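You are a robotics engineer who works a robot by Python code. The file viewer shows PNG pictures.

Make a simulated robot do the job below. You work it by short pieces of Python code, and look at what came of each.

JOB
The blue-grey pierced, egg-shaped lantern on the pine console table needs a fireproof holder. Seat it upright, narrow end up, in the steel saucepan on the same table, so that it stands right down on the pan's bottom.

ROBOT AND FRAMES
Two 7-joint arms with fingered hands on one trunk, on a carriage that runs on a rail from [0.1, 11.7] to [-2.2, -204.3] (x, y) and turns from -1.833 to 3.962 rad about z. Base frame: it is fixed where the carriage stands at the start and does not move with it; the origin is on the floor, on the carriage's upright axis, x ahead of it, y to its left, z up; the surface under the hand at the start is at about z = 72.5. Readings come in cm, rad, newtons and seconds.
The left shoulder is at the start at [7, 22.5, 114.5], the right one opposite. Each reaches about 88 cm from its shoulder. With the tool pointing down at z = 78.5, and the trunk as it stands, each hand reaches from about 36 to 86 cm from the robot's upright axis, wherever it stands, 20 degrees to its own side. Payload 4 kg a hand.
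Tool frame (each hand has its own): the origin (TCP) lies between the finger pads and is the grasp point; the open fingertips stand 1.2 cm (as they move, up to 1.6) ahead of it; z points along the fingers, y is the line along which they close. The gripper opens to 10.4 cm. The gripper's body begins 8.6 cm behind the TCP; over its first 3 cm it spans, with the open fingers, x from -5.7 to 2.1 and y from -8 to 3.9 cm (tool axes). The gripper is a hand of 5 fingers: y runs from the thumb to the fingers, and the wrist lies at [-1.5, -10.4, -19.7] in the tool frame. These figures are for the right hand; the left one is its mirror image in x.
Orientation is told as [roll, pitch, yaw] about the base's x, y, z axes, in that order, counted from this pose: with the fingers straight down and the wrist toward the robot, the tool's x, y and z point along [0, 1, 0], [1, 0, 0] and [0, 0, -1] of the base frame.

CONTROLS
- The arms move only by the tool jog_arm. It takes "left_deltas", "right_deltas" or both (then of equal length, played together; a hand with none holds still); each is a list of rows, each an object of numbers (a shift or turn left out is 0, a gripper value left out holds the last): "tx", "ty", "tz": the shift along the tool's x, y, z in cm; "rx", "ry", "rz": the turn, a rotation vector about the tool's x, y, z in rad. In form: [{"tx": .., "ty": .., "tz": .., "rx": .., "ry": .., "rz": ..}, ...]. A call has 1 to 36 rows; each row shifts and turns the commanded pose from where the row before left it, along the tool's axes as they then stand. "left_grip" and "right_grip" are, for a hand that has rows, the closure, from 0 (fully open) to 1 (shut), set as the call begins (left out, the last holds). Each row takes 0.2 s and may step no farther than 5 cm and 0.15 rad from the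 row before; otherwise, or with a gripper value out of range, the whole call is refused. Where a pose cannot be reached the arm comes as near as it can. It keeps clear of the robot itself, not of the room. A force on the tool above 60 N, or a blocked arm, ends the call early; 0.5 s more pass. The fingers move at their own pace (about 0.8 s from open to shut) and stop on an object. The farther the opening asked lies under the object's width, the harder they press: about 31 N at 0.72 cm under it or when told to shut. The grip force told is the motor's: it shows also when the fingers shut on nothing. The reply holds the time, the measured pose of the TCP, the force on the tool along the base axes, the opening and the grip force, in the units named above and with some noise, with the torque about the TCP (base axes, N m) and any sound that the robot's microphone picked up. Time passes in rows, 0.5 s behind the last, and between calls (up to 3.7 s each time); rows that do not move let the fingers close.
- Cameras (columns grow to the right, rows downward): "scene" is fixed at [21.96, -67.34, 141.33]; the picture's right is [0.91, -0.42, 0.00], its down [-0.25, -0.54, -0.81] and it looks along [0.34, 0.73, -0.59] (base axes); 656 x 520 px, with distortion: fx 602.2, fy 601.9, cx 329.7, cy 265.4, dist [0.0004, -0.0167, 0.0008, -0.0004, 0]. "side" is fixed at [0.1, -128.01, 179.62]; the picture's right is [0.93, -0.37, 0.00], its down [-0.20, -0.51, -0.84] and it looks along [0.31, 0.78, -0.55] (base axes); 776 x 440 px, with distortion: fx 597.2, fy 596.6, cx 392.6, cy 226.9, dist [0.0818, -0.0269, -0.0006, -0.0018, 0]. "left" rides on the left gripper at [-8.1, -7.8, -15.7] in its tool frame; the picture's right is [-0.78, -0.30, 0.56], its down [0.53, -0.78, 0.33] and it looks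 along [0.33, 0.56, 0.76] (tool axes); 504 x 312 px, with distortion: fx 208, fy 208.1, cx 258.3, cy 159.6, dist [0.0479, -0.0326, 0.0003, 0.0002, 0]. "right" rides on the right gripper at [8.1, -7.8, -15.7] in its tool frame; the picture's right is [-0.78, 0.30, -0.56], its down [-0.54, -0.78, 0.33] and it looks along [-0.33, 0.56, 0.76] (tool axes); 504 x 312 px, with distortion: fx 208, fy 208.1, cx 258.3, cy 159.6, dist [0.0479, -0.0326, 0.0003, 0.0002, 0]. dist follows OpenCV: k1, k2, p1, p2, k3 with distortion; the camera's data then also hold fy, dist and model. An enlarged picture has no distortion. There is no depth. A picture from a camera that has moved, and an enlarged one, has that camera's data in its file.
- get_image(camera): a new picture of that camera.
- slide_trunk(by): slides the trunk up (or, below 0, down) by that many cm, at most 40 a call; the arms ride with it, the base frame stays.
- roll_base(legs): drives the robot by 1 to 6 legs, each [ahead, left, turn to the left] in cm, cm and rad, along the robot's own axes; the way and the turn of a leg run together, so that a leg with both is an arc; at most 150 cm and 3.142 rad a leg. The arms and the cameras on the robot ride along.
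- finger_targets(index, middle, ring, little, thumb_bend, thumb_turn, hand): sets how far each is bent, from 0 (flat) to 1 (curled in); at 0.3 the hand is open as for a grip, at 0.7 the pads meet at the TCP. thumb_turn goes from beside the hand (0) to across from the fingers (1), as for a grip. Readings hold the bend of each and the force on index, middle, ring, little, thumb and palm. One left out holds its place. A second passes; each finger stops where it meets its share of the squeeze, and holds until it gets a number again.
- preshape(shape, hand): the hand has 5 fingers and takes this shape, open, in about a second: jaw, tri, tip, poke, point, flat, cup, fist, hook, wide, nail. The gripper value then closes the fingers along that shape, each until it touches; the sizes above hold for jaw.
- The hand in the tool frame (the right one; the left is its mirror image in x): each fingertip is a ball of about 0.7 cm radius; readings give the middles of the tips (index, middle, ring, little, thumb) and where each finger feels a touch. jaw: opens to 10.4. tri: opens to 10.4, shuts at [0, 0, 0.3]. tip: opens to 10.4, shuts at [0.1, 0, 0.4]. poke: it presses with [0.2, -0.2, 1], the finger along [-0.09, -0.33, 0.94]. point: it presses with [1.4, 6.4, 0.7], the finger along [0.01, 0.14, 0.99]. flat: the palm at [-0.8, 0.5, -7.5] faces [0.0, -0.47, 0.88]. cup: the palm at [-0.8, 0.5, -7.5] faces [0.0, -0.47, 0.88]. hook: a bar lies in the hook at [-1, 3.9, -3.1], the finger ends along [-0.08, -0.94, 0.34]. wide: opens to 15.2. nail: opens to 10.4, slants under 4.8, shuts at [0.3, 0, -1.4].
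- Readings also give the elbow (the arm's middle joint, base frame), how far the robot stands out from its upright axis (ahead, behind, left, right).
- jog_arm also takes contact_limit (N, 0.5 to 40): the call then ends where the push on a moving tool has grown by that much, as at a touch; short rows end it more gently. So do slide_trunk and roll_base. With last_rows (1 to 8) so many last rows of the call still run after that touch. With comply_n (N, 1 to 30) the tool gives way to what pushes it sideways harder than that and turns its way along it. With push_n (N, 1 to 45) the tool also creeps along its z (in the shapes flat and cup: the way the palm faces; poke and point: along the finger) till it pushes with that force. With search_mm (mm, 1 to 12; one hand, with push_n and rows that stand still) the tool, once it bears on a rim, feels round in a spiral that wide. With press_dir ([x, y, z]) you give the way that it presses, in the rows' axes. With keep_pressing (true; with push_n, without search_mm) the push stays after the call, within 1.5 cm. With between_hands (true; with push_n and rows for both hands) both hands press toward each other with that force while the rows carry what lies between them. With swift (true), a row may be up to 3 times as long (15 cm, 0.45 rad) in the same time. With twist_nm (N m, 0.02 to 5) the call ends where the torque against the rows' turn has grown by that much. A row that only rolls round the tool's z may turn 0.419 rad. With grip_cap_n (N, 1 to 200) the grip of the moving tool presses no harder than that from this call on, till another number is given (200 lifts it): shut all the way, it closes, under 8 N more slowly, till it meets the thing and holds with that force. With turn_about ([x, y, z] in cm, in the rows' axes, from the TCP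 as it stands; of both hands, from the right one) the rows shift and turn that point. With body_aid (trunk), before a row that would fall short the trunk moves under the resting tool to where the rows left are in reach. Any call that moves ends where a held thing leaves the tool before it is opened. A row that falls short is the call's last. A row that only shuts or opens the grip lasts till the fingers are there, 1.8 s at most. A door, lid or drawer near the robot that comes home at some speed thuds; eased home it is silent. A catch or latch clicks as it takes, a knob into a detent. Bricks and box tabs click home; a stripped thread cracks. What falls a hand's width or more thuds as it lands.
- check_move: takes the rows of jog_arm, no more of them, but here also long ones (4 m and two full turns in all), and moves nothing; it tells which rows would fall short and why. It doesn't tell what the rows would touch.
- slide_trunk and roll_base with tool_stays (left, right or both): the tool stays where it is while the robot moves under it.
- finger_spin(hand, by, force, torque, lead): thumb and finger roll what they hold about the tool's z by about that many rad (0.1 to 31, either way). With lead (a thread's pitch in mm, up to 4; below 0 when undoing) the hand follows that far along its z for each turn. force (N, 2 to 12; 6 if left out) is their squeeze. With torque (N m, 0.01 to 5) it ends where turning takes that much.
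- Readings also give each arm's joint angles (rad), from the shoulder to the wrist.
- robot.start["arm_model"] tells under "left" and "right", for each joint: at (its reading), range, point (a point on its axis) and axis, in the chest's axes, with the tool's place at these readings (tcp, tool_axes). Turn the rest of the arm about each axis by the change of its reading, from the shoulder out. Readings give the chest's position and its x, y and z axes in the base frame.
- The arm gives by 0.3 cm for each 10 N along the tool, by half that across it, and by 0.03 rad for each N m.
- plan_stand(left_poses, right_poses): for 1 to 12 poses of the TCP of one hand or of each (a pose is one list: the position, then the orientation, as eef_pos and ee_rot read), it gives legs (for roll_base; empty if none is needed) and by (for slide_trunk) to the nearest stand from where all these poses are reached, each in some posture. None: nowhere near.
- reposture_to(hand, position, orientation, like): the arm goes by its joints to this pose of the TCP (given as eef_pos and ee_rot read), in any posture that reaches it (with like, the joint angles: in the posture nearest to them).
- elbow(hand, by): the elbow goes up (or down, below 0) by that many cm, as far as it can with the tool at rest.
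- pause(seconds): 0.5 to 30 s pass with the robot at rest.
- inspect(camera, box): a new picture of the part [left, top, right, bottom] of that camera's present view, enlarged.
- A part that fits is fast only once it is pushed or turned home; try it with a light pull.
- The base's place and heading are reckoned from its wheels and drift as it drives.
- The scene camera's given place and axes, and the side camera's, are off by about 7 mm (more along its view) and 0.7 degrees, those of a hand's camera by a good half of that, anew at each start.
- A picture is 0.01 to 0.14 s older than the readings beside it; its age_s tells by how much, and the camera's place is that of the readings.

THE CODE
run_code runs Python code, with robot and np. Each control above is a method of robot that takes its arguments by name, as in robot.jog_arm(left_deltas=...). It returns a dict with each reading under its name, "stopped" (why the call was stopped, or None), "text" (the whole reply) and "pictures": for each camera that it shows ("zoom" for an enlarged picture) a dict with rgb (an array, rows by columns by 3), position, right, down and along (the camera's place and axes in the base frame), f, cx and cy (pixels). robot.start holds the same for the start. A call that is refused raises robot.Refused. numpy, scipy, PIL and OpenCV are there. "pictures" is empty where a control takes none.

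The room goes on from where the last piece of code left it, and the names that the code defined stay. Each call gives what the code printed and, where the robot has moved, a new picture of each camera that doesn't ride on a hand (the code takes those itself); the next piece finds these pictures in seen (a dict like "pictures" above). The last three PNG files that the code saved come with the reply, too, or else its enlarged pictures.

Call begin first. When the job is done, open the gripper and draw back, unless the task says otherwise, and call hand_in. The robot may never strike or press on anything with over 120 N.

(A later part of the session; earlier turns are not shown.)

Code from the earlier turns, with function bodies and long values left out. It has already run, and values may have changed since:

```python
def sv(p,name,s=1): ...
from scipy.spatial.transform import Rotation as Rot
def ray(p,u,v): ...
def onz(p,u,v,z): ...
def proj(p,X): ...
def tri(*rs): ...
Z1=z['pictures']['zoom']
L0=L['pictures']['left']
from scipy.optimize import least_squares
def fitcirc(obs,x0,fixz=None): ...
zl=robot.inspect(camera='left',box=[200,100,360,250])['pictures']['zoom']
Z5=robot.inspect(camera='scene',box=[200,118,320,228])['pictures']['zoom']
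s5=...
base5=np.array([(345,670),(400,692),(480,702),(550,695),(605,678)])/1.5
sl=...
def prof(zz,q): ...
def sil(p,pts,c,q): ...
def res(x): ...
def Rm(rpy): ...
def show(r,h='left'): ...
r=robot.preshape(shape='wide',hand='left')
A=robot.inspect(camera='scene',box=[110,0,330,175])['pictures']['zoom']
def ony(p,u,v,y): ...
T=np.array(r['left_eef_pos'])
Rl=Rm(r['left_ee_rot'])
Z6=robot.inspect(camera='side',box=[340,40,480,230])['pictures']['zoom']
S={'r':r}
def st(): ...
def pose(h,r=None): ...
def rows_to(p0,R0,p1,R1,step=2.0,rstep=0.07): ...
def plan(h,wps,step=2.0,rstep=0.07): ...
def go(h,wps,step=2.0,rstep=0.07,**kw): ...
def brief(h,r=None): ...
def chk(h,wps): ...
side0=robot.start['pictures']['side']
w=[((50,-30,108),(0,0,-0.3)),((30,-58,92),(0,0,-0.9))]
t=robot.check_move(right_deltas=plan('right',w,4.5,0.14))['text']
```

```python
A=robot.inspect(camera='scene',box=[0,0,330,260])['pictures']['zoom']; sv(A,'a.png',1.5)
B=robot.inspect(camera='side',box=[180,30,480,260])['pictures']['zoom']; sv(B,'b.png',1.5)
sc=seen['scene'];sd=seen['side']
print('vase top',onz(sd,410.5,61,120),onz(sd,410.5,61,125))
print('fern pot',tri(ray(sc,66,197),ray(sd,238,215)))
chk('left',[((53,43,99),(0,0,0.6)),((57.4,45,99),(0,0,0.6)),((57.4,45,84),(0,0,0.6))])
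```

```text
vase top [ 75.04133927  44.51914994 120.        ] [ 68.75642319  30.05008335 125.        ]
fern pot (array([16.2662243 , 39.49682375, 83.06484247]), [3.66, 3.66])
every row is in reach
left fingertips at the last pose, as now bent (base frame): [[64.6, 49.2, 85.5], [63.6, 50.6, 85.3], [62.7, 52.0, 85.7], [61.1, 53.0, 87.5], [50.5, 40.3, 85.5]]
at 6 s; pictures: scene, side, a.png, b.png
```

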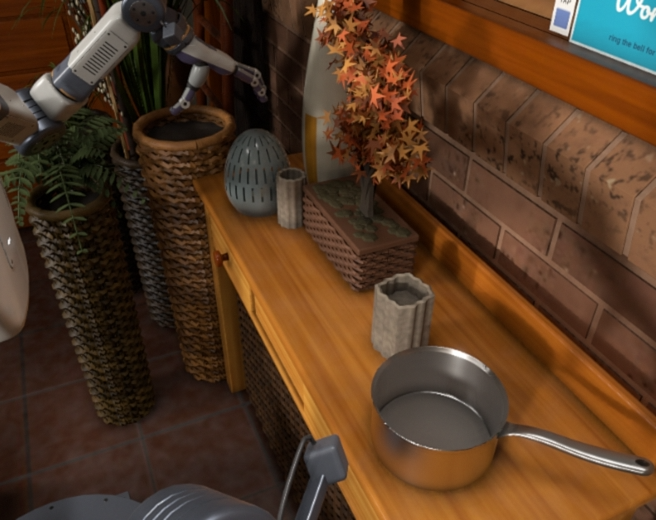

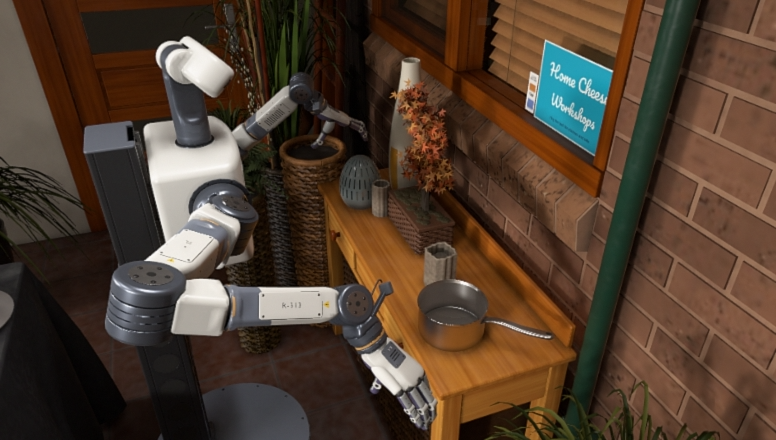

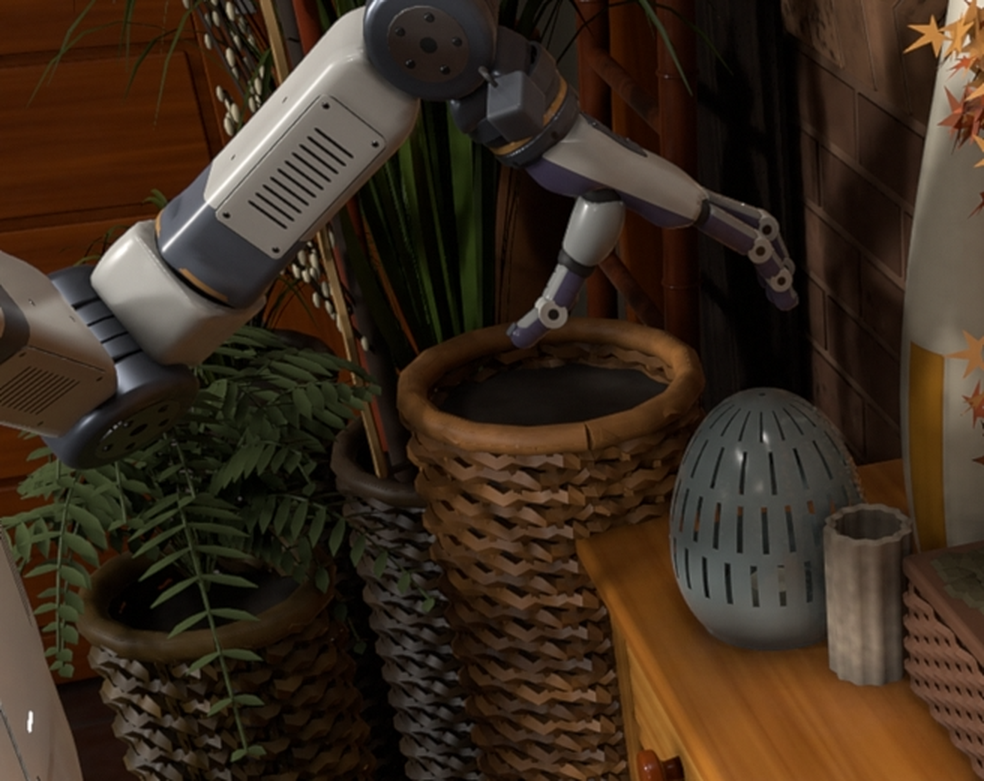

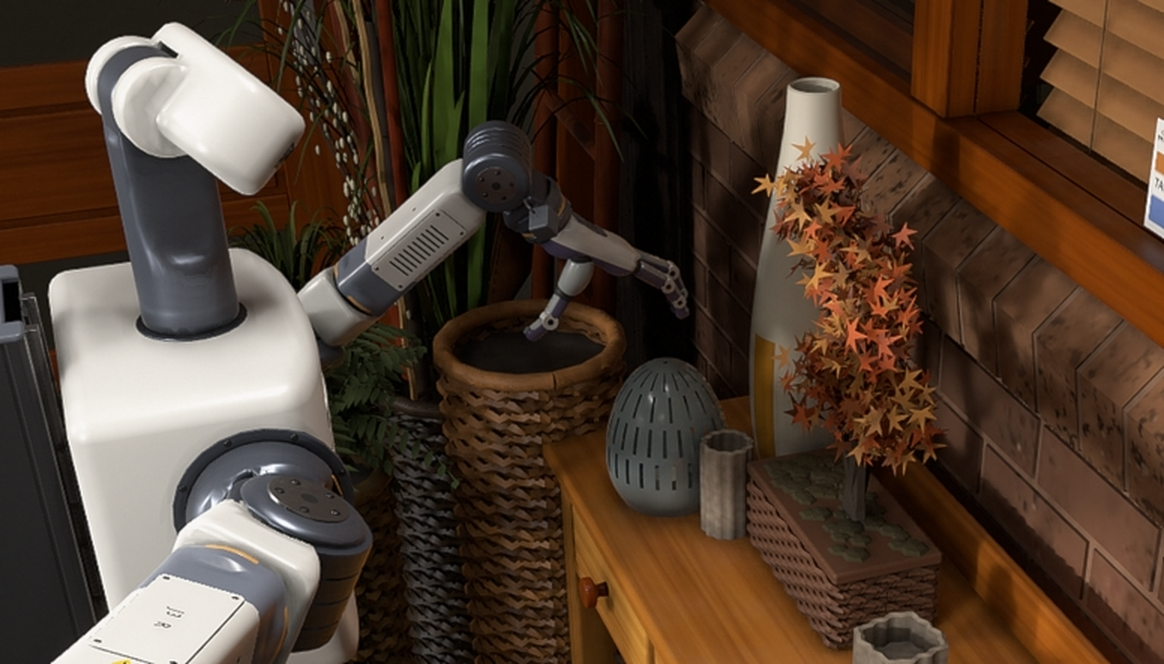

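```python
S['r']=robot.slide_trunk(by=10); brief('left'); print(S['r']['chest position'])
go('left',[((53,43,102),(0,0,0.6))],2,0.08)
print(S['r']['left_joint angles'])
L1=robot.get_image(camera='left')['pictures']['left']; sv(L1,'l.png',2)
print(proj(L1,[57.4,45,90])*2)
```

```text
left pos [48.99, 38.77, 107.98] rot [-0.001, 0.0, 0.0] F [0.3, 0.1, 0.4] M [0.01, -0.01, -0.04] w 15.16 gf 0.1 ff [0.0, 0.0, 0.1, 0.0, 0.0, 0.0] elbow [16.24, 50.39, 106.85] stopped None
[-0.01, 0.06, 124.39]
left pos [52.8, 43.2, 101.87] rot [0.001, -0.006, 0.604] F [0.9, 0.3, 0.3] M [0.0, 0.0, -0.04] w 15.16 gf 0.0 ff [0.1, 0.0, 0.0, 0.0, 0.0, 0.1] elbow [17.88, 47.54, 104.35] stopped None
[0.415, 0.848, -0.075, 1.972, 0.485, -1.756, 0.805]
[[602.23120465 366.01819628]]
at 9 s; pictures: scene, side, l.png
```

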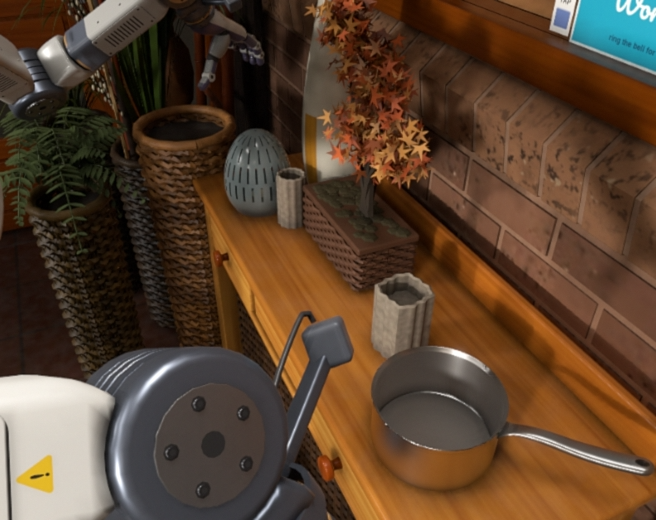

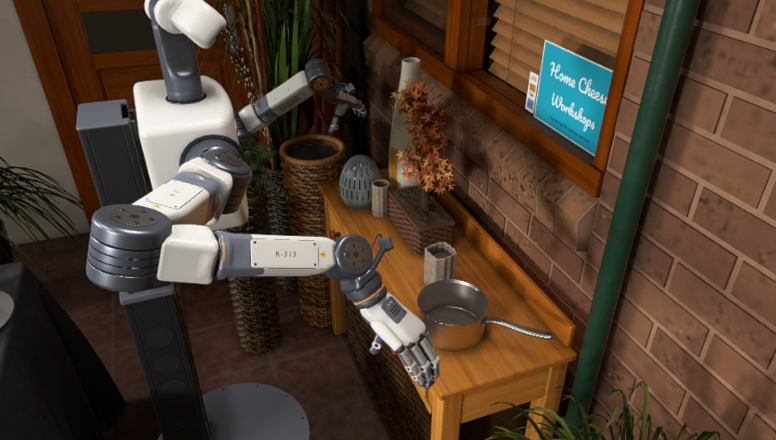

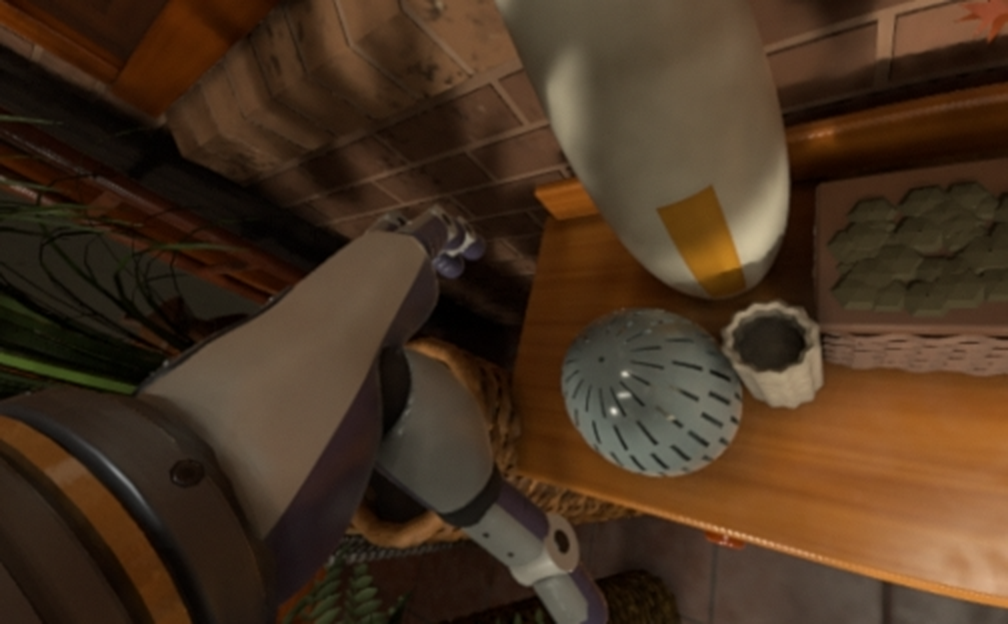

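```python
zl1=robot.inspect(camera='left',box=[255,135,415,250])['pictures']['zoom']; sv(zl1,'zl.png',2)
print('vase base',[onz(L1,u/2,v/2,73).round(1) for u,v in [(665,285),(712,298),(750,290),(775,265)]])
print('yellow top',tri(ray(L1,659/2,208/2),ray(L0,462/2,215/2)),tri(ray(L1,712/2,186/2),ray(L0,488/2,182/2)))
print('small vase',tri(ray(L1,771/2,343/2),ray(L0,602/2,280/2)))
print('apex',tri(ray(L1,602/2,359/2),ray(zl,171,162)),tri(ray(L1,602/2,359/2),ray(zl,171,162),ray(Z1,275,110)))
```

```text
vase base [array([71.3, 46.8, 73. ]), array([69.5, 41.8, 73. ]), array([70.2, 38.3, 73. ]), array([72.8, 36.2, 73. ])]
yellow top (array([67.83378642, 41.00793144, 93.23244145]), [0.08, 0.08]) (array([68.77730559, 37.8188266 , 93.29844271]), [0.06, 0.06])
small vase (array([61.43663164, 35.24438385, 83.70071991]), [0.06, 0.06])
apex (array([58.1019425 , 45.35206674, 89.30701032]), [0.07, 0.07]) (array([57.27820574, 44.84715816, 90.32734028]), [0.55, 0.22, 0.68])
at 9 s; pictures: zl.png
```

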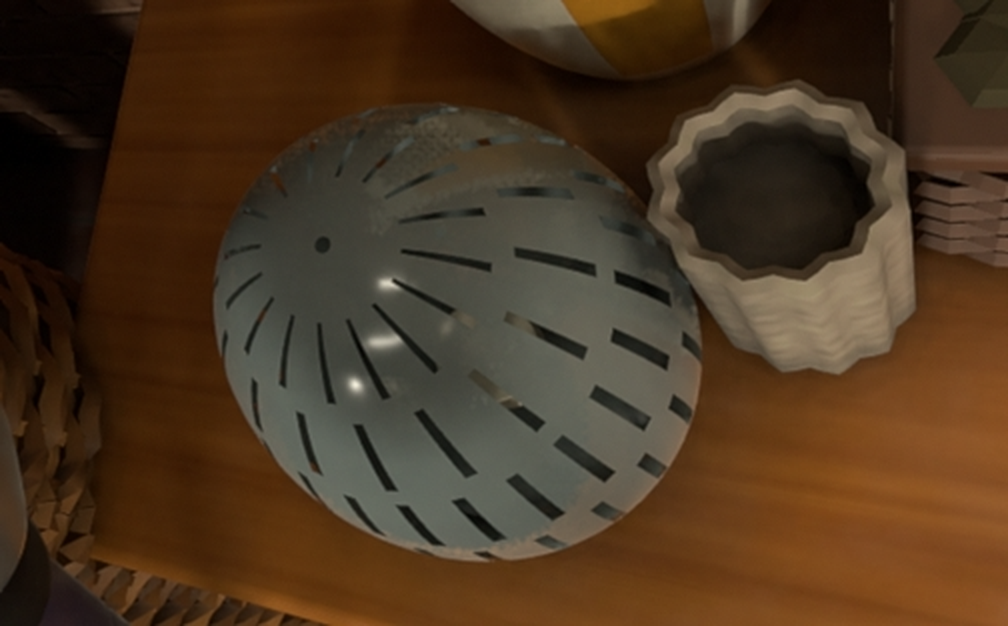

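```python
sl1=np.array([(214,300),(222,235),(255,178),(310,130),(370,108),(430,103),(500,113),(570,143),(630,190),(698,310),(702,370),(685,440),(640,500),(570,545),(490,562),(410,548),(330,510),(270,450),(230,375)])/2
def res(x):
    q=x[6:]
    r=sil(Z5,s5,x[:2],q)+sil(zl,sl,x[2:4],q)+sil(zl1,sl1,x[4:6],q)
    for p,c,uv in ((Z5,x[:2],(458/1.5,91/1.5)),(zl,x[2:4],(171,162)),(zl1,x[4:6],(323/2,245/2))):
        r+=list(onz(p,*uv,q[2])[:2]-c)
    rb=prof(np.array([72.5]),q)[0]
    for u,v in base5: r.append(np.hypot(*(onz(Z5,u,v,72.5)[:2]-x[:2]))-rb)
    r+=list(0.1*(x[:2]-x[2:4]))+list(0.5*(x[4:6]-x[2:4]))
    return r
s=least_squares(res,[57,44.5,57,44.5,57,44.5,7,79.5,90.3,9,2]); print(s.x.round(2),np.abs(s.fun).max())
yaw=0.6
C0=np.array([57.6,45.1])
Rg=Rm((0,0,yaw))
tcp=C0-(Rg@np.array([0.5,0.3,0]))[:2]; print(tcp)
go('left',[((tcp[0],tcp[1],97),(0,0,yaw)),((tcp[0],tcp[1],90),(0,0,yaw))],1.0,0.08,contact_limit=4)
L2=robot.get_image(camera='left')['pictures']['left']; sv(L2,'l.png',2)
A=robot.inspect(camera='scene',box=[170,60,350,230])['pictures']['zoom']; sv(A,'a.png',1.5)
print(proj(L2,[57.6,45.1,89.9])*2)
```

```text
[56.73 45.72 57.73 44.91 57.91 45.17  7.35 78.02 89.91  9.04  1.94] 0.2060213525002652
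[57.63472055 44.51793945]
left pos [57.74, 44.3, 90.16] rot [-0.004, 0.004, 0.602] F [0.6, -0.8, 0.5] M [0.0, 0.02, -0.02] w 15.16 gf 0.1 ff [0.0, 0.0, 0.0, 0.0, 0.0, 0.0] elbow [18.05, 45.18, 101.45] stopped None
[[505.94377015 401.49927596]]
at 15 s; pictures: scene, side, l.png, a.png
```

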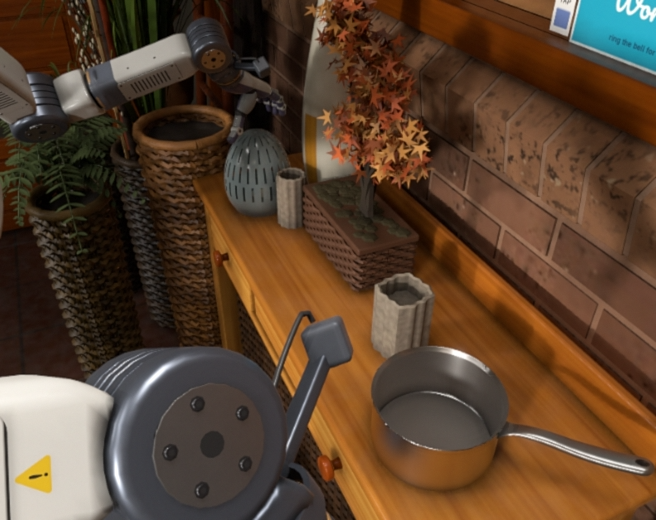

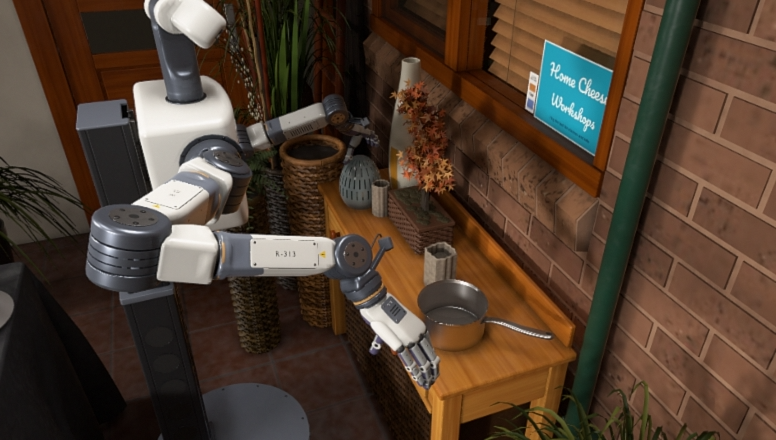

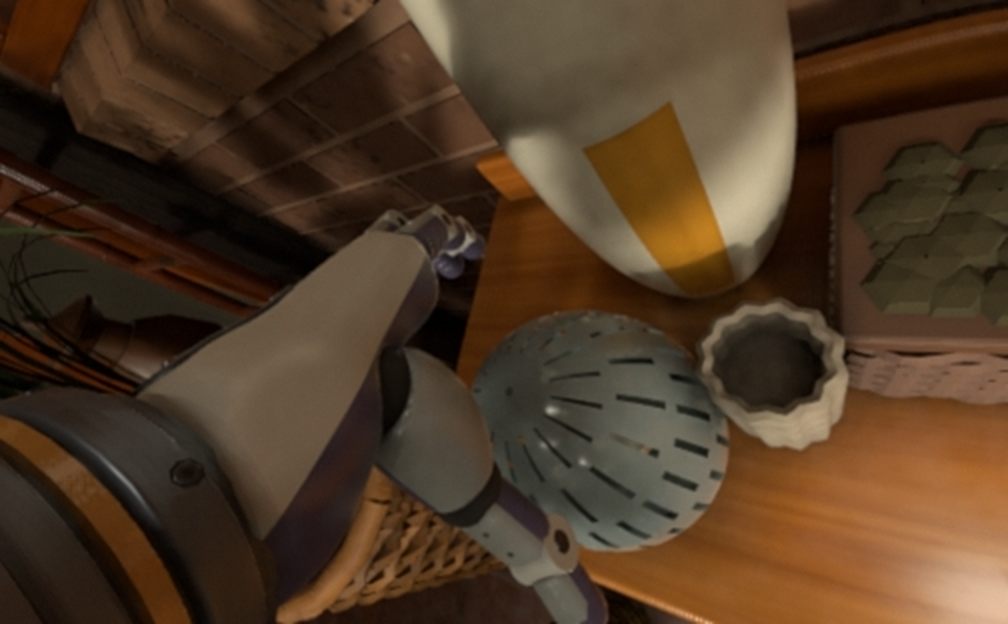

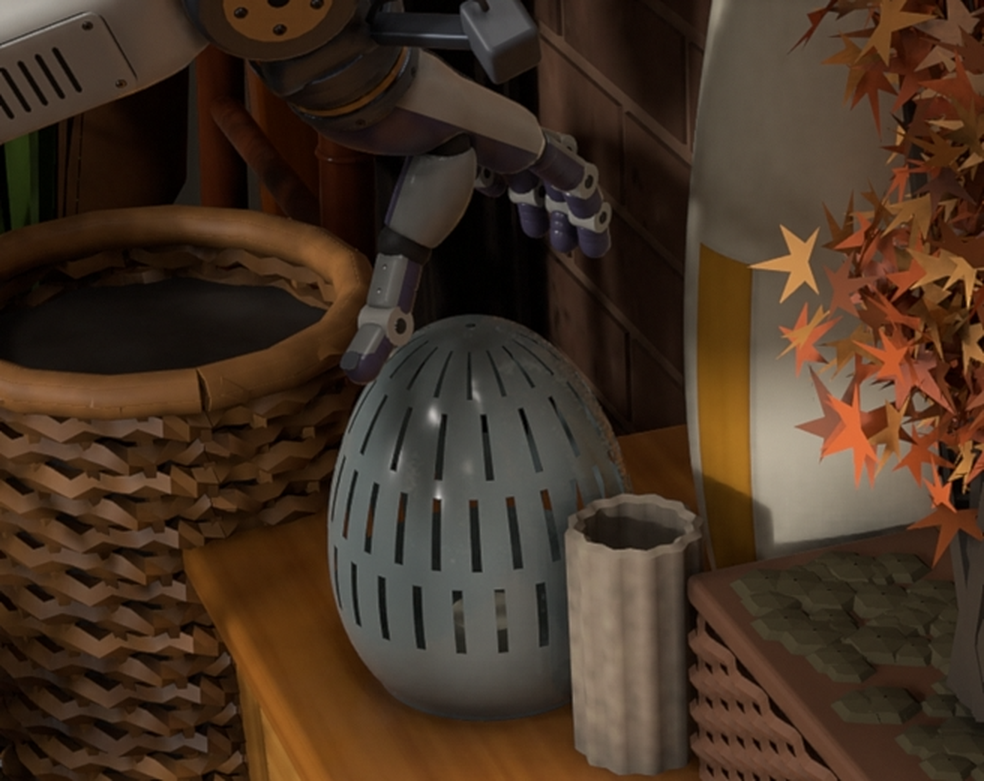

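```python
print(tri(ray(L2,508/2,391/2),ray(zl1,323/2,245/2),ray(zl,171,162)))
for zz in (89.3,89.6,89.9,90.3): print(zz,onz(L2,508/2,391/2,zz).round(2),onz(zl1,323/2,245/2,zz).round(2),onz(zl,171,162,zz).round(2))
T,Rl=pose('left'); tips=T+np.array(S['r']['left_fingertips'])@Rl.T
print(tips.round(2)); print(proj(A,tips)*1.5); print(proj(L2,tips)*2)
for X in ([58,45.1,89.6],[57.8,45.1,89.9]): print(proj(A,X)*1.5)
```

```text
(array([58.08474205, 45.3732236 , 89.38287451]), [0.11, 0.08, 0.12])
89.3 [58.17 45.55 89.3 ] [58.03 45.45 89.3 ] [58.11 45.28 89.3 ]
89.6 [58.13 45.32 89.6 ] [57.96 45.31 89.6 ] [57.9 45.1 89.6]
89.9 [58.1 45.1 89.9] [57.88 45.17 89.9 ] [57.69 44.92 89.9 ]
90.3 [58.05 44.8  90.3 ] [57.79 44.98 90.3 ] [57.42 44.68 90.3 ]
[[64.88 48.42 91.66]
 [63.97 49.9  91.39]
 [62.97 51.23 91.86]
 [61.43 52.23 93.58]
 [50.79 39.46 91.71]]
[[612.50336531 237.06491178]
 [583.2594374  234.59027604]
 [552.81777011 218.6408811 ]
 [512.30678678 180.96696124]
 [379.79906992 363.35796379]]
[[464.57223714 251.14058368]
 [444.17464729 270.77021552]
 [416.94764628 285.3322354 ]
 [372.07631721 300.37208862]
 [573.47452382 634.44255075]]
[[499.45413309 330.83310103]]
[[494.81866246 325.3753268 ]]
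at 15 s; pictures: none, as the robot has not moved
```

```python
go('left',[((57.73,44.62,86),(0,0,yaw))],1.0,0.08,contact_limit=3)
if not S['r']['stopped']:
    go('left',[((57.73,44.62,82.6),(0,0,yaw))],0.2,0.08,contact_limit=2)
print(S['r']['text'][:1200])
L3=robot.get_image(camera='left')['pictures']['left']; sv(L3,'l.png',2)
A=robot.inspect(camera='scene',box=[170,60,350,230])['pictures']['zoom']; sv(A,'a.png',1.5)
```

```text
left pos [57.6, 44.51, 85.98] rot [0.009, 0.002, 0.591] F [-0.3, 0.7, -0.9] M [-0.04, 0.01, -0.01] w 15.16 gf 0.1 ff [0.0, 0.0, 0.2, 0.0, 0.0, 0.1] elbow [16.91, 44.46, 100.55] stopped None
left pos [57.76, 44.63, 83.72] rot [0.002, -0.003, 0.601] F [-0.7, -0.4, 0.8] M [0.01, 0.0, 0.03] w 15.16 gf 0.0 ff [0.0, 0.1, 0.0, 0.1, 1.2, 0.1] elbow [16.64, 43.63, 99.58] stopped stopped in row 14 (left hand): the force on the tool changed by as much as was asked; the commanded pose now lies on the row's line, as far along as the tool got
time_s: 20.7
left_eef_pos: [57.76, 44.63, 83.72]
left_ee_rot: [0.002, -0.003, 0.601]
left_ft_force: [-0.7, -0.4, 0.8]
left_moment: [0.01, 0.0, 0.03]
left_gripper_width: 15.16
left_gripper_force: 0.0
left_shape: wide
left_bend: [0.14, 0.16, 0.13, 0.02, 0.0, 1.0]
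left_finger forces: [0.0, 0.1, 0.0, 0.1, 1.2, 0.1]
left_fingertips: [[-0.65, 8.21, -1.53], [1.08, 8.3, -1.27], [2.74, 8.23, -1.74], [4.43, 7.52, -3.47], [-0.06, -8.47, -1.52]]
left_touch: [-, -, -, -, [0.47, -3.87, -4.62]]
left_joint angles: [0.3, 0.686, -0.206, 1.569, 0.271, -1.267, 0.792]
left_elbow: [16.64, 43.63, 99.58]
right_eef_pos: [30.21, -58.14, 102.09]
right_ee_rot: [0.001, 0.004, -0.899]
right_ft_force: [0.2, -0.1, -0.6]
right_moment: [0.02, 0.0, -0.03]
right_gripper_width: 10.36
right_gripper_force: 0.0
right_shape: jaw
right_bend: [0.3, 0.3, 0.3, 0.3, 0.3, 0.97]
right_finger forces: [0.0, 0.0, 0.1, 0.0, 0.0, 0.1]
right_fingertips: [[0.63, 5.8, 0.28], [-1.01, 5.86, 0.37], [-2.79, 5.83, 0.03], [-4.29, 5.67, -1.9], [-0.03, -5.91, 0.2]]
right_joint angles: [1.096, 2.143, -1.4, 2.236, 0.967, -0.967, 1.316]
right_elbow: [-7.81, -52.46, 132.3]
left joints allow a turn about the tool's z of: [2.269, -2.094]
trunk travel
at 21 s; pictures: scene, side, l.png, a.png
```

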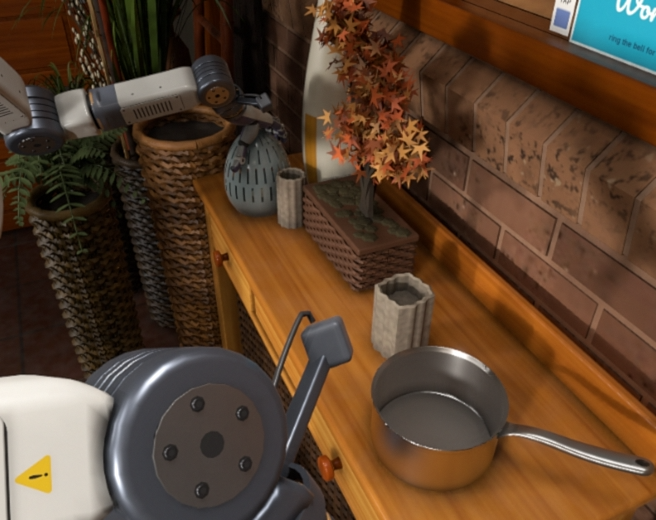

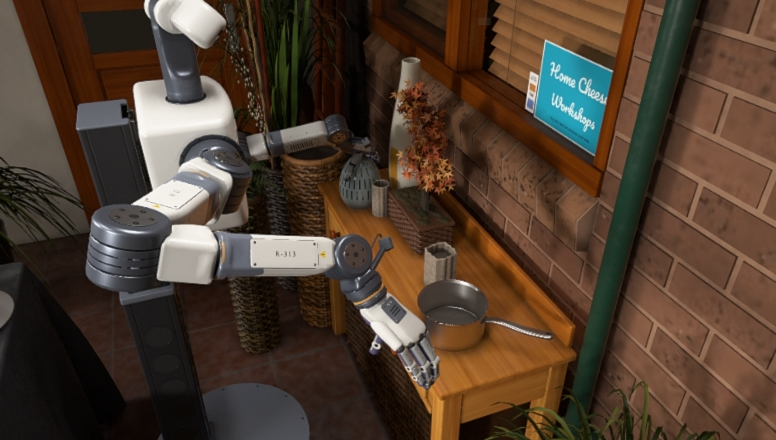

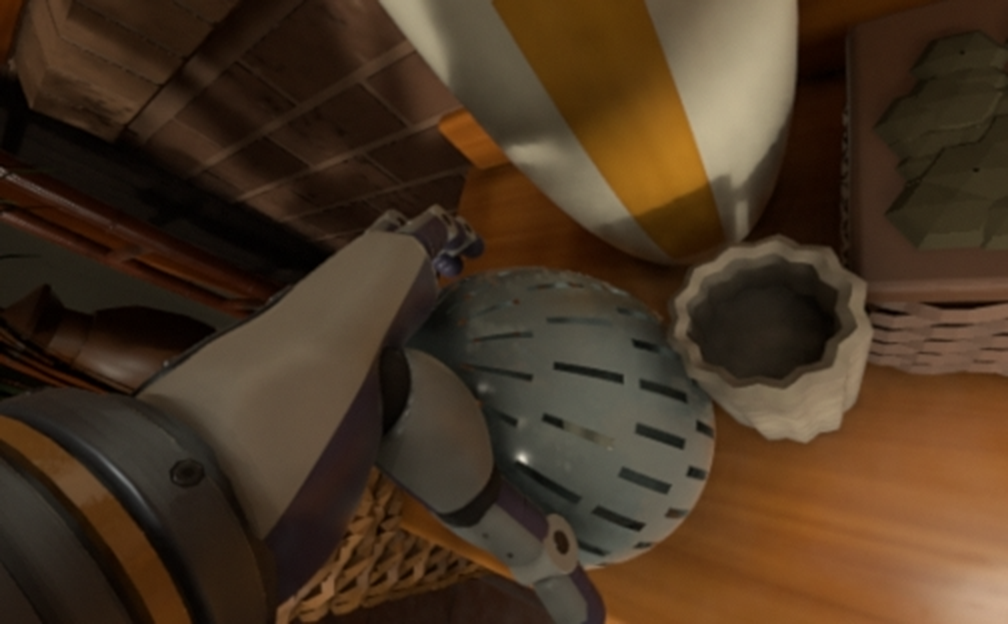

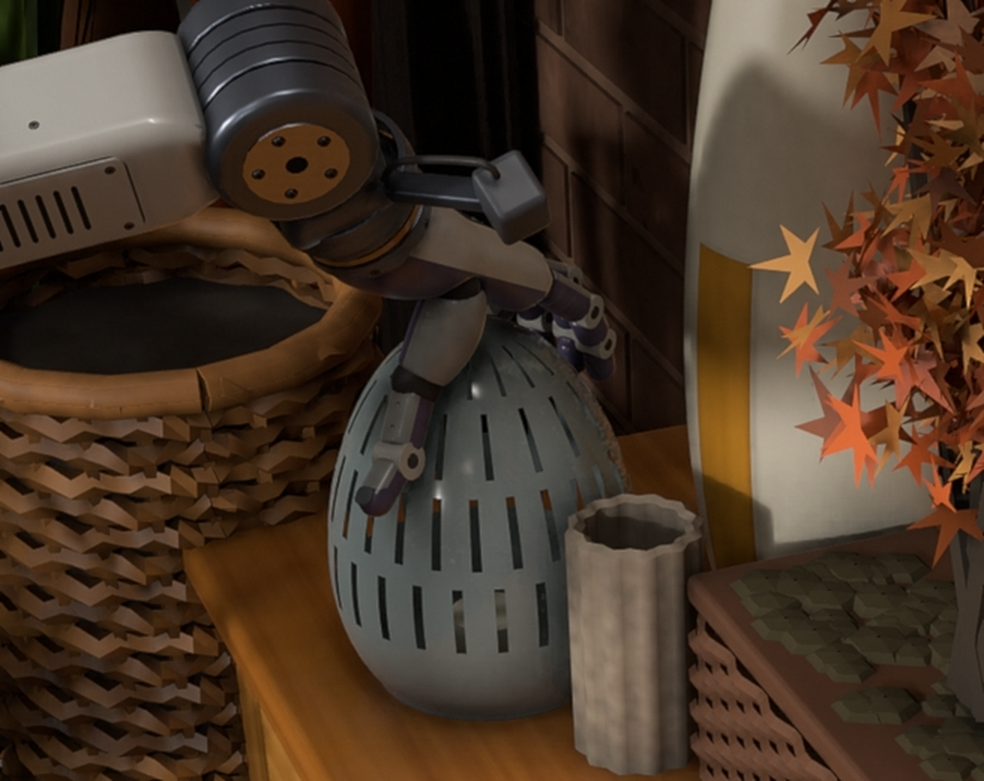

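```python
def hand(h='left'):
    r=S['r']; print('bend',r[h+'_bend'],'tips',r[h+'_fingertips'],'\ntouch',r.get(h+'_touch'))
def hold(n=3,h='left',**kw):
    S['r']=robot.jog_arm(**{h+'_deltas':[{} if False else dict(tz=0.0)]*n},**kw); brief(h); hand(h); return S['r']
go('left',[((57.65,44.55,84.5),(0,0,yaw))],0.3,0.08)
hold(10,left_grip=1.0,grip_cap_n=5)
L3=robot.get_image(camera='left')['pictures']['left']; sv(L3,'l.png',2)
A=robot.inspect(camera='scene',box=[190,90,330,225])['pictures']['zoom']; sv(A,'a.png',1.5)
```

```text
left pos [57.57, 44.63, 84.56] rot [-0.003, 0.004, 0.6] F [-0.5, 0.2, 0.0] M [0.01, 0.01, -0.02] w 15.16 gf 0.1 ff [0.1, 0.0, 0.1, 0.0, 0.0, 0.0] elbow [16.38, 43.86, 99.71] stopped None
left pos [57.71, 44.66, 84.57] rot [-0.002, 0.002, 0.603] F [0.6, 0.2, 3.6] M [0.03, 0.01, 0.02] w 11.23 gf 4.8 ff [3.0, 1.7, 1.6, 0.1, 5.1, 0.0] elbow [16.38, 43.86, 99.71] stopped None
bend [0.26, 0.25, 0.27, 0.3, 0.18, 0.97] tips [[-0.6, 6.62, -0.14], [1.08, 6.84, -0.03], [2.76, 6.34, -0.02], [4.3, 5.71, -1.96], [0.01, -6.41, 0.02]] 
touch [[-0.57, 6.08, 0.14], [1.03, 6.15, 0.12], [2.52, 5.85, 0.09], None, [0.11, -5.92, 0.13]]
at 25 s; pictures: scene, side, l.png, a.png
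```

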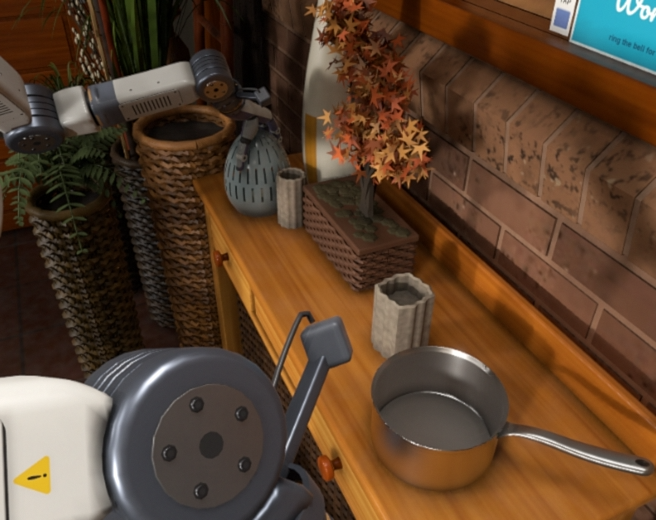

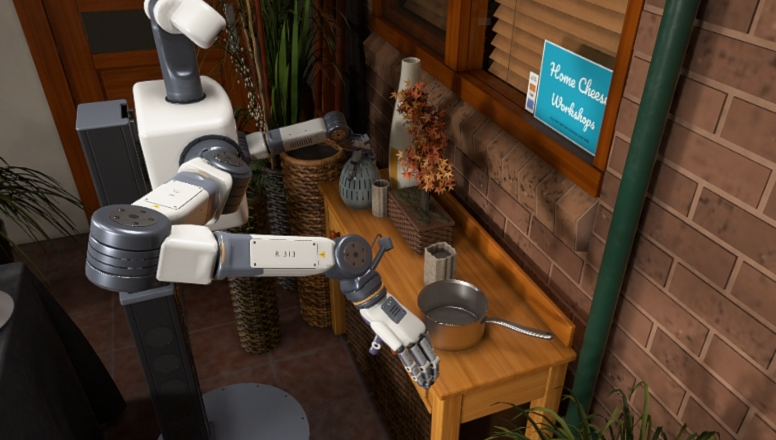

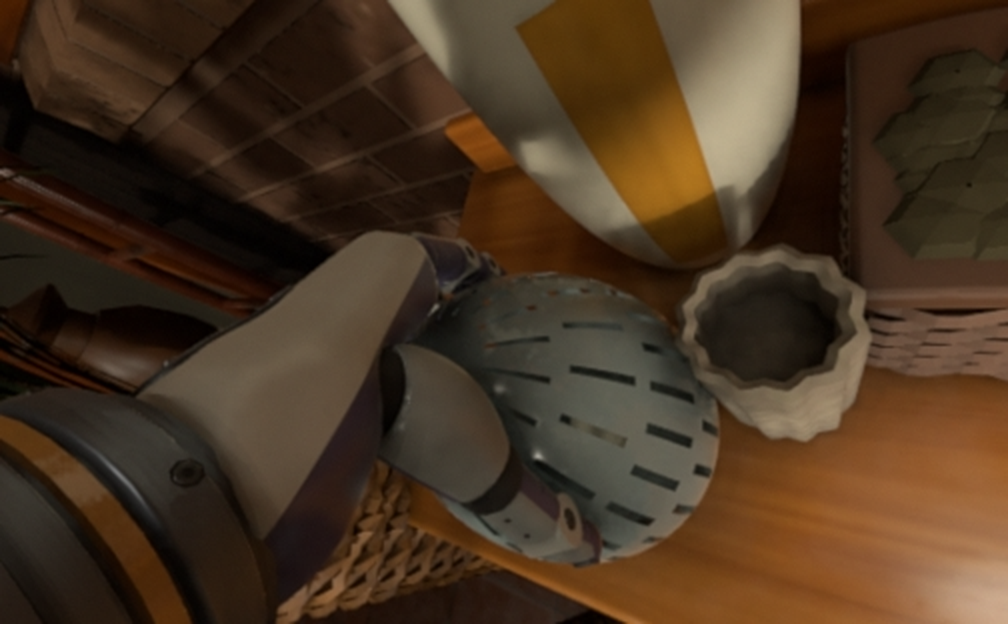

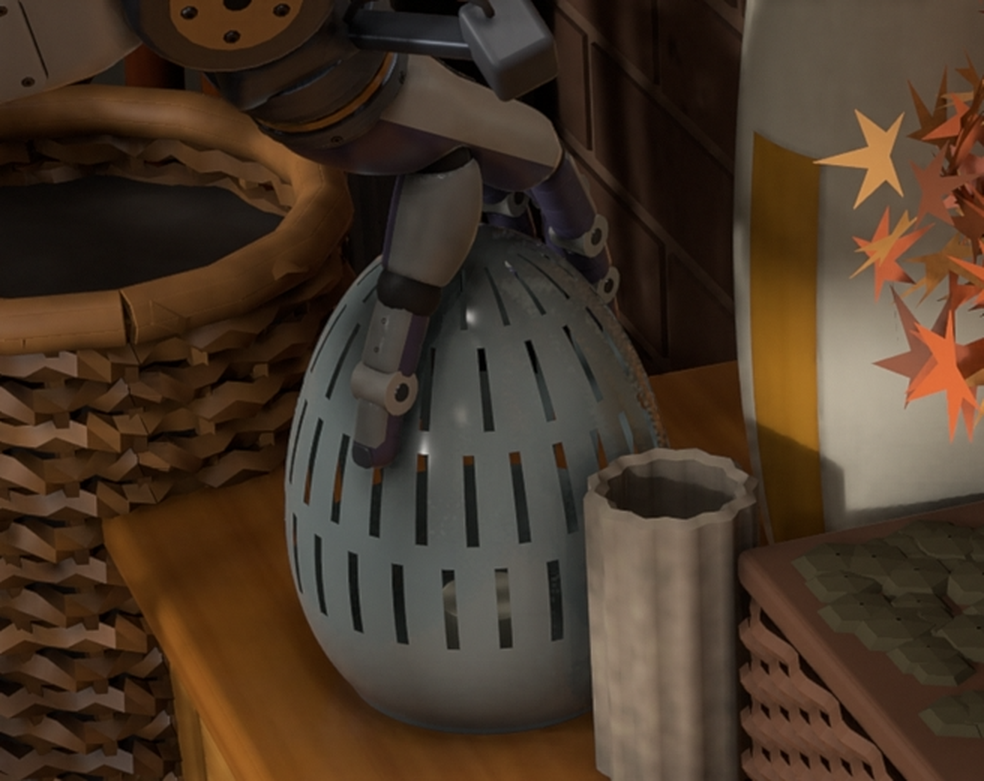

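```python
hold(6,left_grip=1.0,grip_cap_n=18)
for i in range(4):
    S['r']=robot.jog_arm(left_deltas=[dict(tz=-0.15),dict(tz=-0.15),dict(tz=0),dict(tz=0),dict(tz=0)]); brief('left'); hand()
    if S['r']['stopped']: break
L3=robot.get_image(camera='left')['pictures']['left']; sv(L3,'l.png',2)
A=robot.inspect(camera='scene',box=[190,90,330,225])['pictures']['zoom']; sv(A,'a.png',1.5)
```

```text
left pos [57.63, 44.61, 84.66] rot [-0.003, 0.001, 0.6] F [-1.3, 0.3, 4.8] M [0.0, 0.02, -0.02] w 11.34 gf 18.5 ff [8.8, 4.6, 3.0, 0.1, 16.7, 0.0] elbow [16.38, 43.86, 99.71] stopped None
bend [0.26, 0.26, 0.28, 0.29, 0.2, 0.97] tips [[-0.6, 6.62, -0.14], [1.08, 6.67, 0.05], [2.8, 6.29, -0.23], [4.3, 5.82, -2.09], [-0.01, -6.19, -0.04]] 
touch [[-0.57, 6.19, 0.11], [1.1, 6.31, 0.06], [2.54, 5.86, 0.02], None, [-0.03, -5.84, 0.19]]
left pos [57.67, 44.63, 84.7] rot [-0.001, 0.002, 0.6] F [-2.1, -0.1, 1.2] M [0.01, -0.02, 0.0] w 11.33 gf 17.6 ff [8.5, 4.1, 2.7, 0.1, 16.8, 0.0] elbow [16.62, 43.88, 100.05] stopped None
bend [0.26, 0.26, 0.28, 0.29, 0.19, 0.97] tips [[-0.6, 6.62, -0.14], [1.08, 6.67, 0.05], [2.8, 6.29, -0.23], [4.3, 5.82, -2.09], [0.0, -6.29, 0.0]] 
touch [[-0.47, 6.18, 0.09], [1.04, 6.24, 0.09], [2.59, 5.98, 0.0], None, [-0.02, -5.82, 0.19]]
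left pos [57.68, 44.59, 84.97] rot [-0.004, 0.004, 0.601] F [-1.4, -1.7, -2.5] M [-0.05, 0.06, 0.05] w 11.57 gf 17.7 ff [7.5, 4.1, 3.5, 0.1, 15.7, 0.0] elbow [16.92, 44.02, 99.87] stopped None
bend [0.27, 0.26, 0.28, 0.29, 0.38, 0.97] tips [[-0.65, 6.52, -0.15], [1.13, 6.63, -0.06], [2.8, 6.29, -0.23], [4.3, 5.82, -2.09], [-0.01, -6.06, 0.03]] 
touch [[-0.54, 6.11, 0.02], [1.03, 6.23, 0.09], [2.66, 5.92, -0.06], None, [0.05, -5.66, 0.25]]
left pos [57.65, 44.65, 85.25] rot [-0.002, 0.004, 0.601] F [0.8, -0.5, -1.3] M [0.0, 0.02, 0.01] w 11.45 gf 18.1 ff [6.6, 3.8, 3.2, 0.0, 13.5, 0.0] elbow [16.83, 44.03, 99.94] stopped None
bend [0.28, 0.26, 0.28, 0.29, 0.38, 0.97] tips [[-0.51, 6.51, -0.06], [1.07, 6.64, -0.06], [2.81, 6.19, -0.11], [4.3, 5.82, -2.09], [-0.13, -6.05, 0.07]] 
touch [[-0.52, 5.97, 0.07], [1.0, 6.08, 0.18], [2.58, 5.85, 0.14], None, [0.02, -5.44, 0.28]]
left pos [57.72, 44.69, 85.67] rot [-0.002, 0.003, 0.601] F [0.8, 0.0, 0.2] M [0.02, -0.04, 0.02] w 10.2 gf 17.7 ff [6.5, 3.5, 3.9, 0.1, 13.3, 0.0] elbow [17.05, 44.18, 100.02] stopped None
bend [0.28, 0.27, 0.29, 0.29, 0.37, 0.97] tips [[-0.54, 6.21, 0.02], [1.12, 6.46, -0.01], [2.82, 6.1, -0.01], [4.3, 5.82, -2.09], [-0.05, -5.78, 0.06]] 
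touch [[-0.5, 5.85, 0.2], [0.91, 6.07, 0.23], [2.64, 5.65, 0.11], None, [-0.04, -5.27, 0.34]]
at 31 s; pictures: scene, side, l.png, a.png
```

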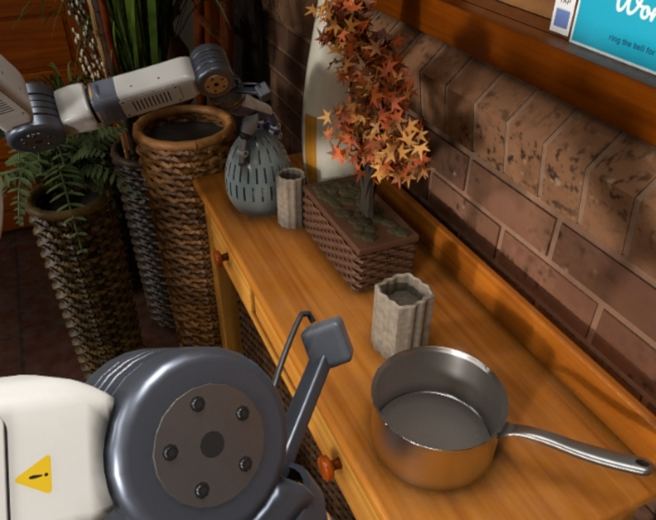

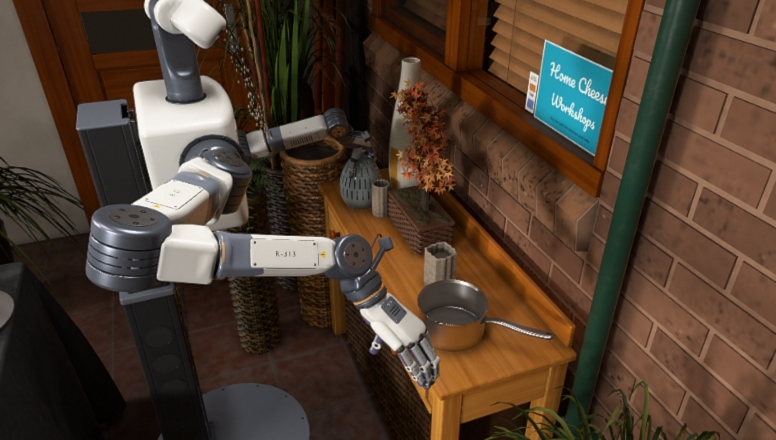

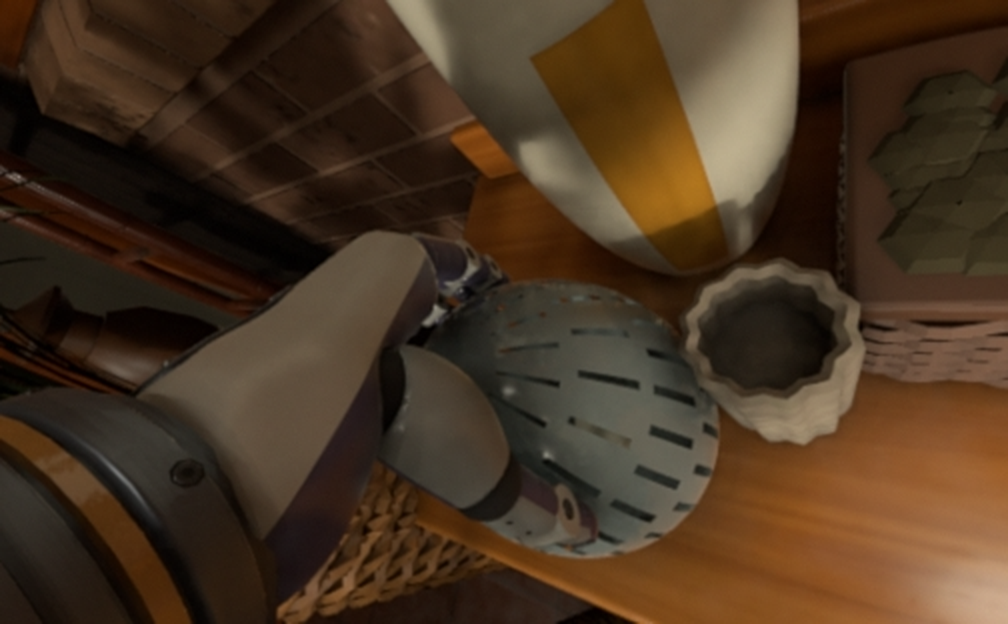

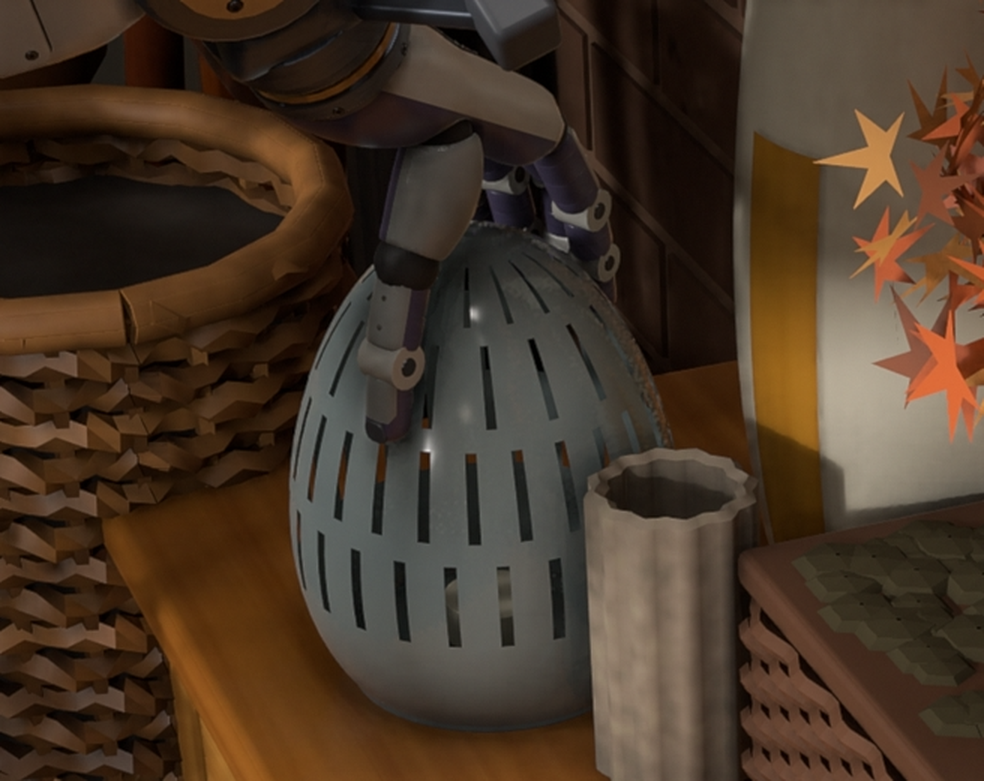

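```python
hold(6,left_grip=0.0)
go('left',[((57.6,44.6,96),(0,0,yaw)),((50,42,102),(0,0,0.3)),((46,36,104),(0,0,-0.2))],1.5,0.07)
HP=[]
for g in (0.0,0.12,0.22):
    hold(5,left_grip=g)
    T,Rl=pose('left')
    c=proj(sc,T+Rl@np.array([0,0,-5]))[0]; print(c)
    c2=proj(sd,T+Rl@np.array([0,0,-5]))[0]
    P=robot.inspect(camera='side',box=[int(c2[0]-45),int(c2[1]-30),int(c2[0]+45),int(c2[1]+30)])['pictures']['zoom']
    HP.append((P,T,Rl,np.array(S['r']['left_fingertips']))); sv(P,'h%d.png'%len(HP),1.3)
```

```text
left pos [57.71, 44.71, 85.65] rot [-0.001, 0.003, 0.6] F [-0.2, 0.4, -0.3] M [0.03, 0.01, 0.02] w 15.22 gf 0.0 ff [0.0, 0.0, 0.0, 0.0, 0.0, 0.1] elbow [17.05, 44.18, 100.02] stopped None
bend [0.14, 0.16, 0.12, 0.0, 0.0, 1.0] tips [[-0.65, 8.18, -1.46], [0.99, 8.25, -1.29], [2.82, 8.38, -1.68], [4.53, 7.7, -3.58], [-0.04, -8.23, -1.5]] 
touch None
left pos [46.03, 35.97, 103.87] rot [-0.001, 0.0, -0.197] F [-0.3, 0.1, 0.6] M [-0.01, 0.05, 0.05] w 15.22 gf 0.0 ff [0.0, 0.0, 0.1, 0.0, 0.0, 0.0] elbow [11.62, 50.98, 106.24] stopped None
left pos [46.05, 35.98, 103.86] rot [-0.002, 0.0, -0.197] F [-0.6, -0.1, -0.3] M [-0.01, 0.01, -0.01] w 15.22 gf 0.0 ff [0.0, 0.1, 0.0, 0.0, 0.1, 0.0] elbow [11.76, 50.81, 105.96] stopped None
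bend [0.14, 0.16, 0.12, 0.0, 0.0, 1.0] tips [[-0.65, 8.18, -1.46], [0.99, 8.25, -1.29], [2.82, 8.38, -1.68], [4.53, 7.7, -3.58], [-0.04, -8.23, -1.5]] 
touch None
[205.79397443  58.67718698]
left pos [46.05, 35.98, 103.85] rot [-0.002, 0.0, -0.197] F [-0.6, 0.4, 0.1] M [0.01, 0.02, 0.02] w 13.25 gf 0.1 ff [0.0, 0.0, 0.0, 0.0, 0.1, 0.1] elbow [11.76, 50.81, 105.96] stopped None
bend [0.21, 0.22, 0.2, 0.14, 0.0, 1.0] tips [[-0.56, 7.33, -0.64], [1.06, 7.42, -0.48], [2.75, 7.5, -0.97], [4.32, 6.85, -2.68], [0.01, -7.49, -0.72]] 
touch None
[205.80105185  58.73598466]
left pos [46.05, 35.98, 103.85] rot [-0.002, 0.0, -0.197] F [-0.1, -0.6, 0.0] M [0.04, 0.0, -0.01] w 11.76 gf 0.0 ff [0.0, 0.0, 0.1, 0.0, 0.0, 0.0] elbow [11.76, 50.81, 105.96] stopped None
bend [0.26, 0.26, 0.25, 0.25, 0.09, 0.97] tips [[-0.59, 6.63, -0.1], [1.15, 6.58, -0.02], [2.66, 6.72, -0.37], [4.19, 6.1, -2.18], [-0.14, -6.71, -0.19]] 
touch None
[205.80105185  58.73598466]
at 43 s; pictures: scene, side, h1.png, h2.png, h3.png
```

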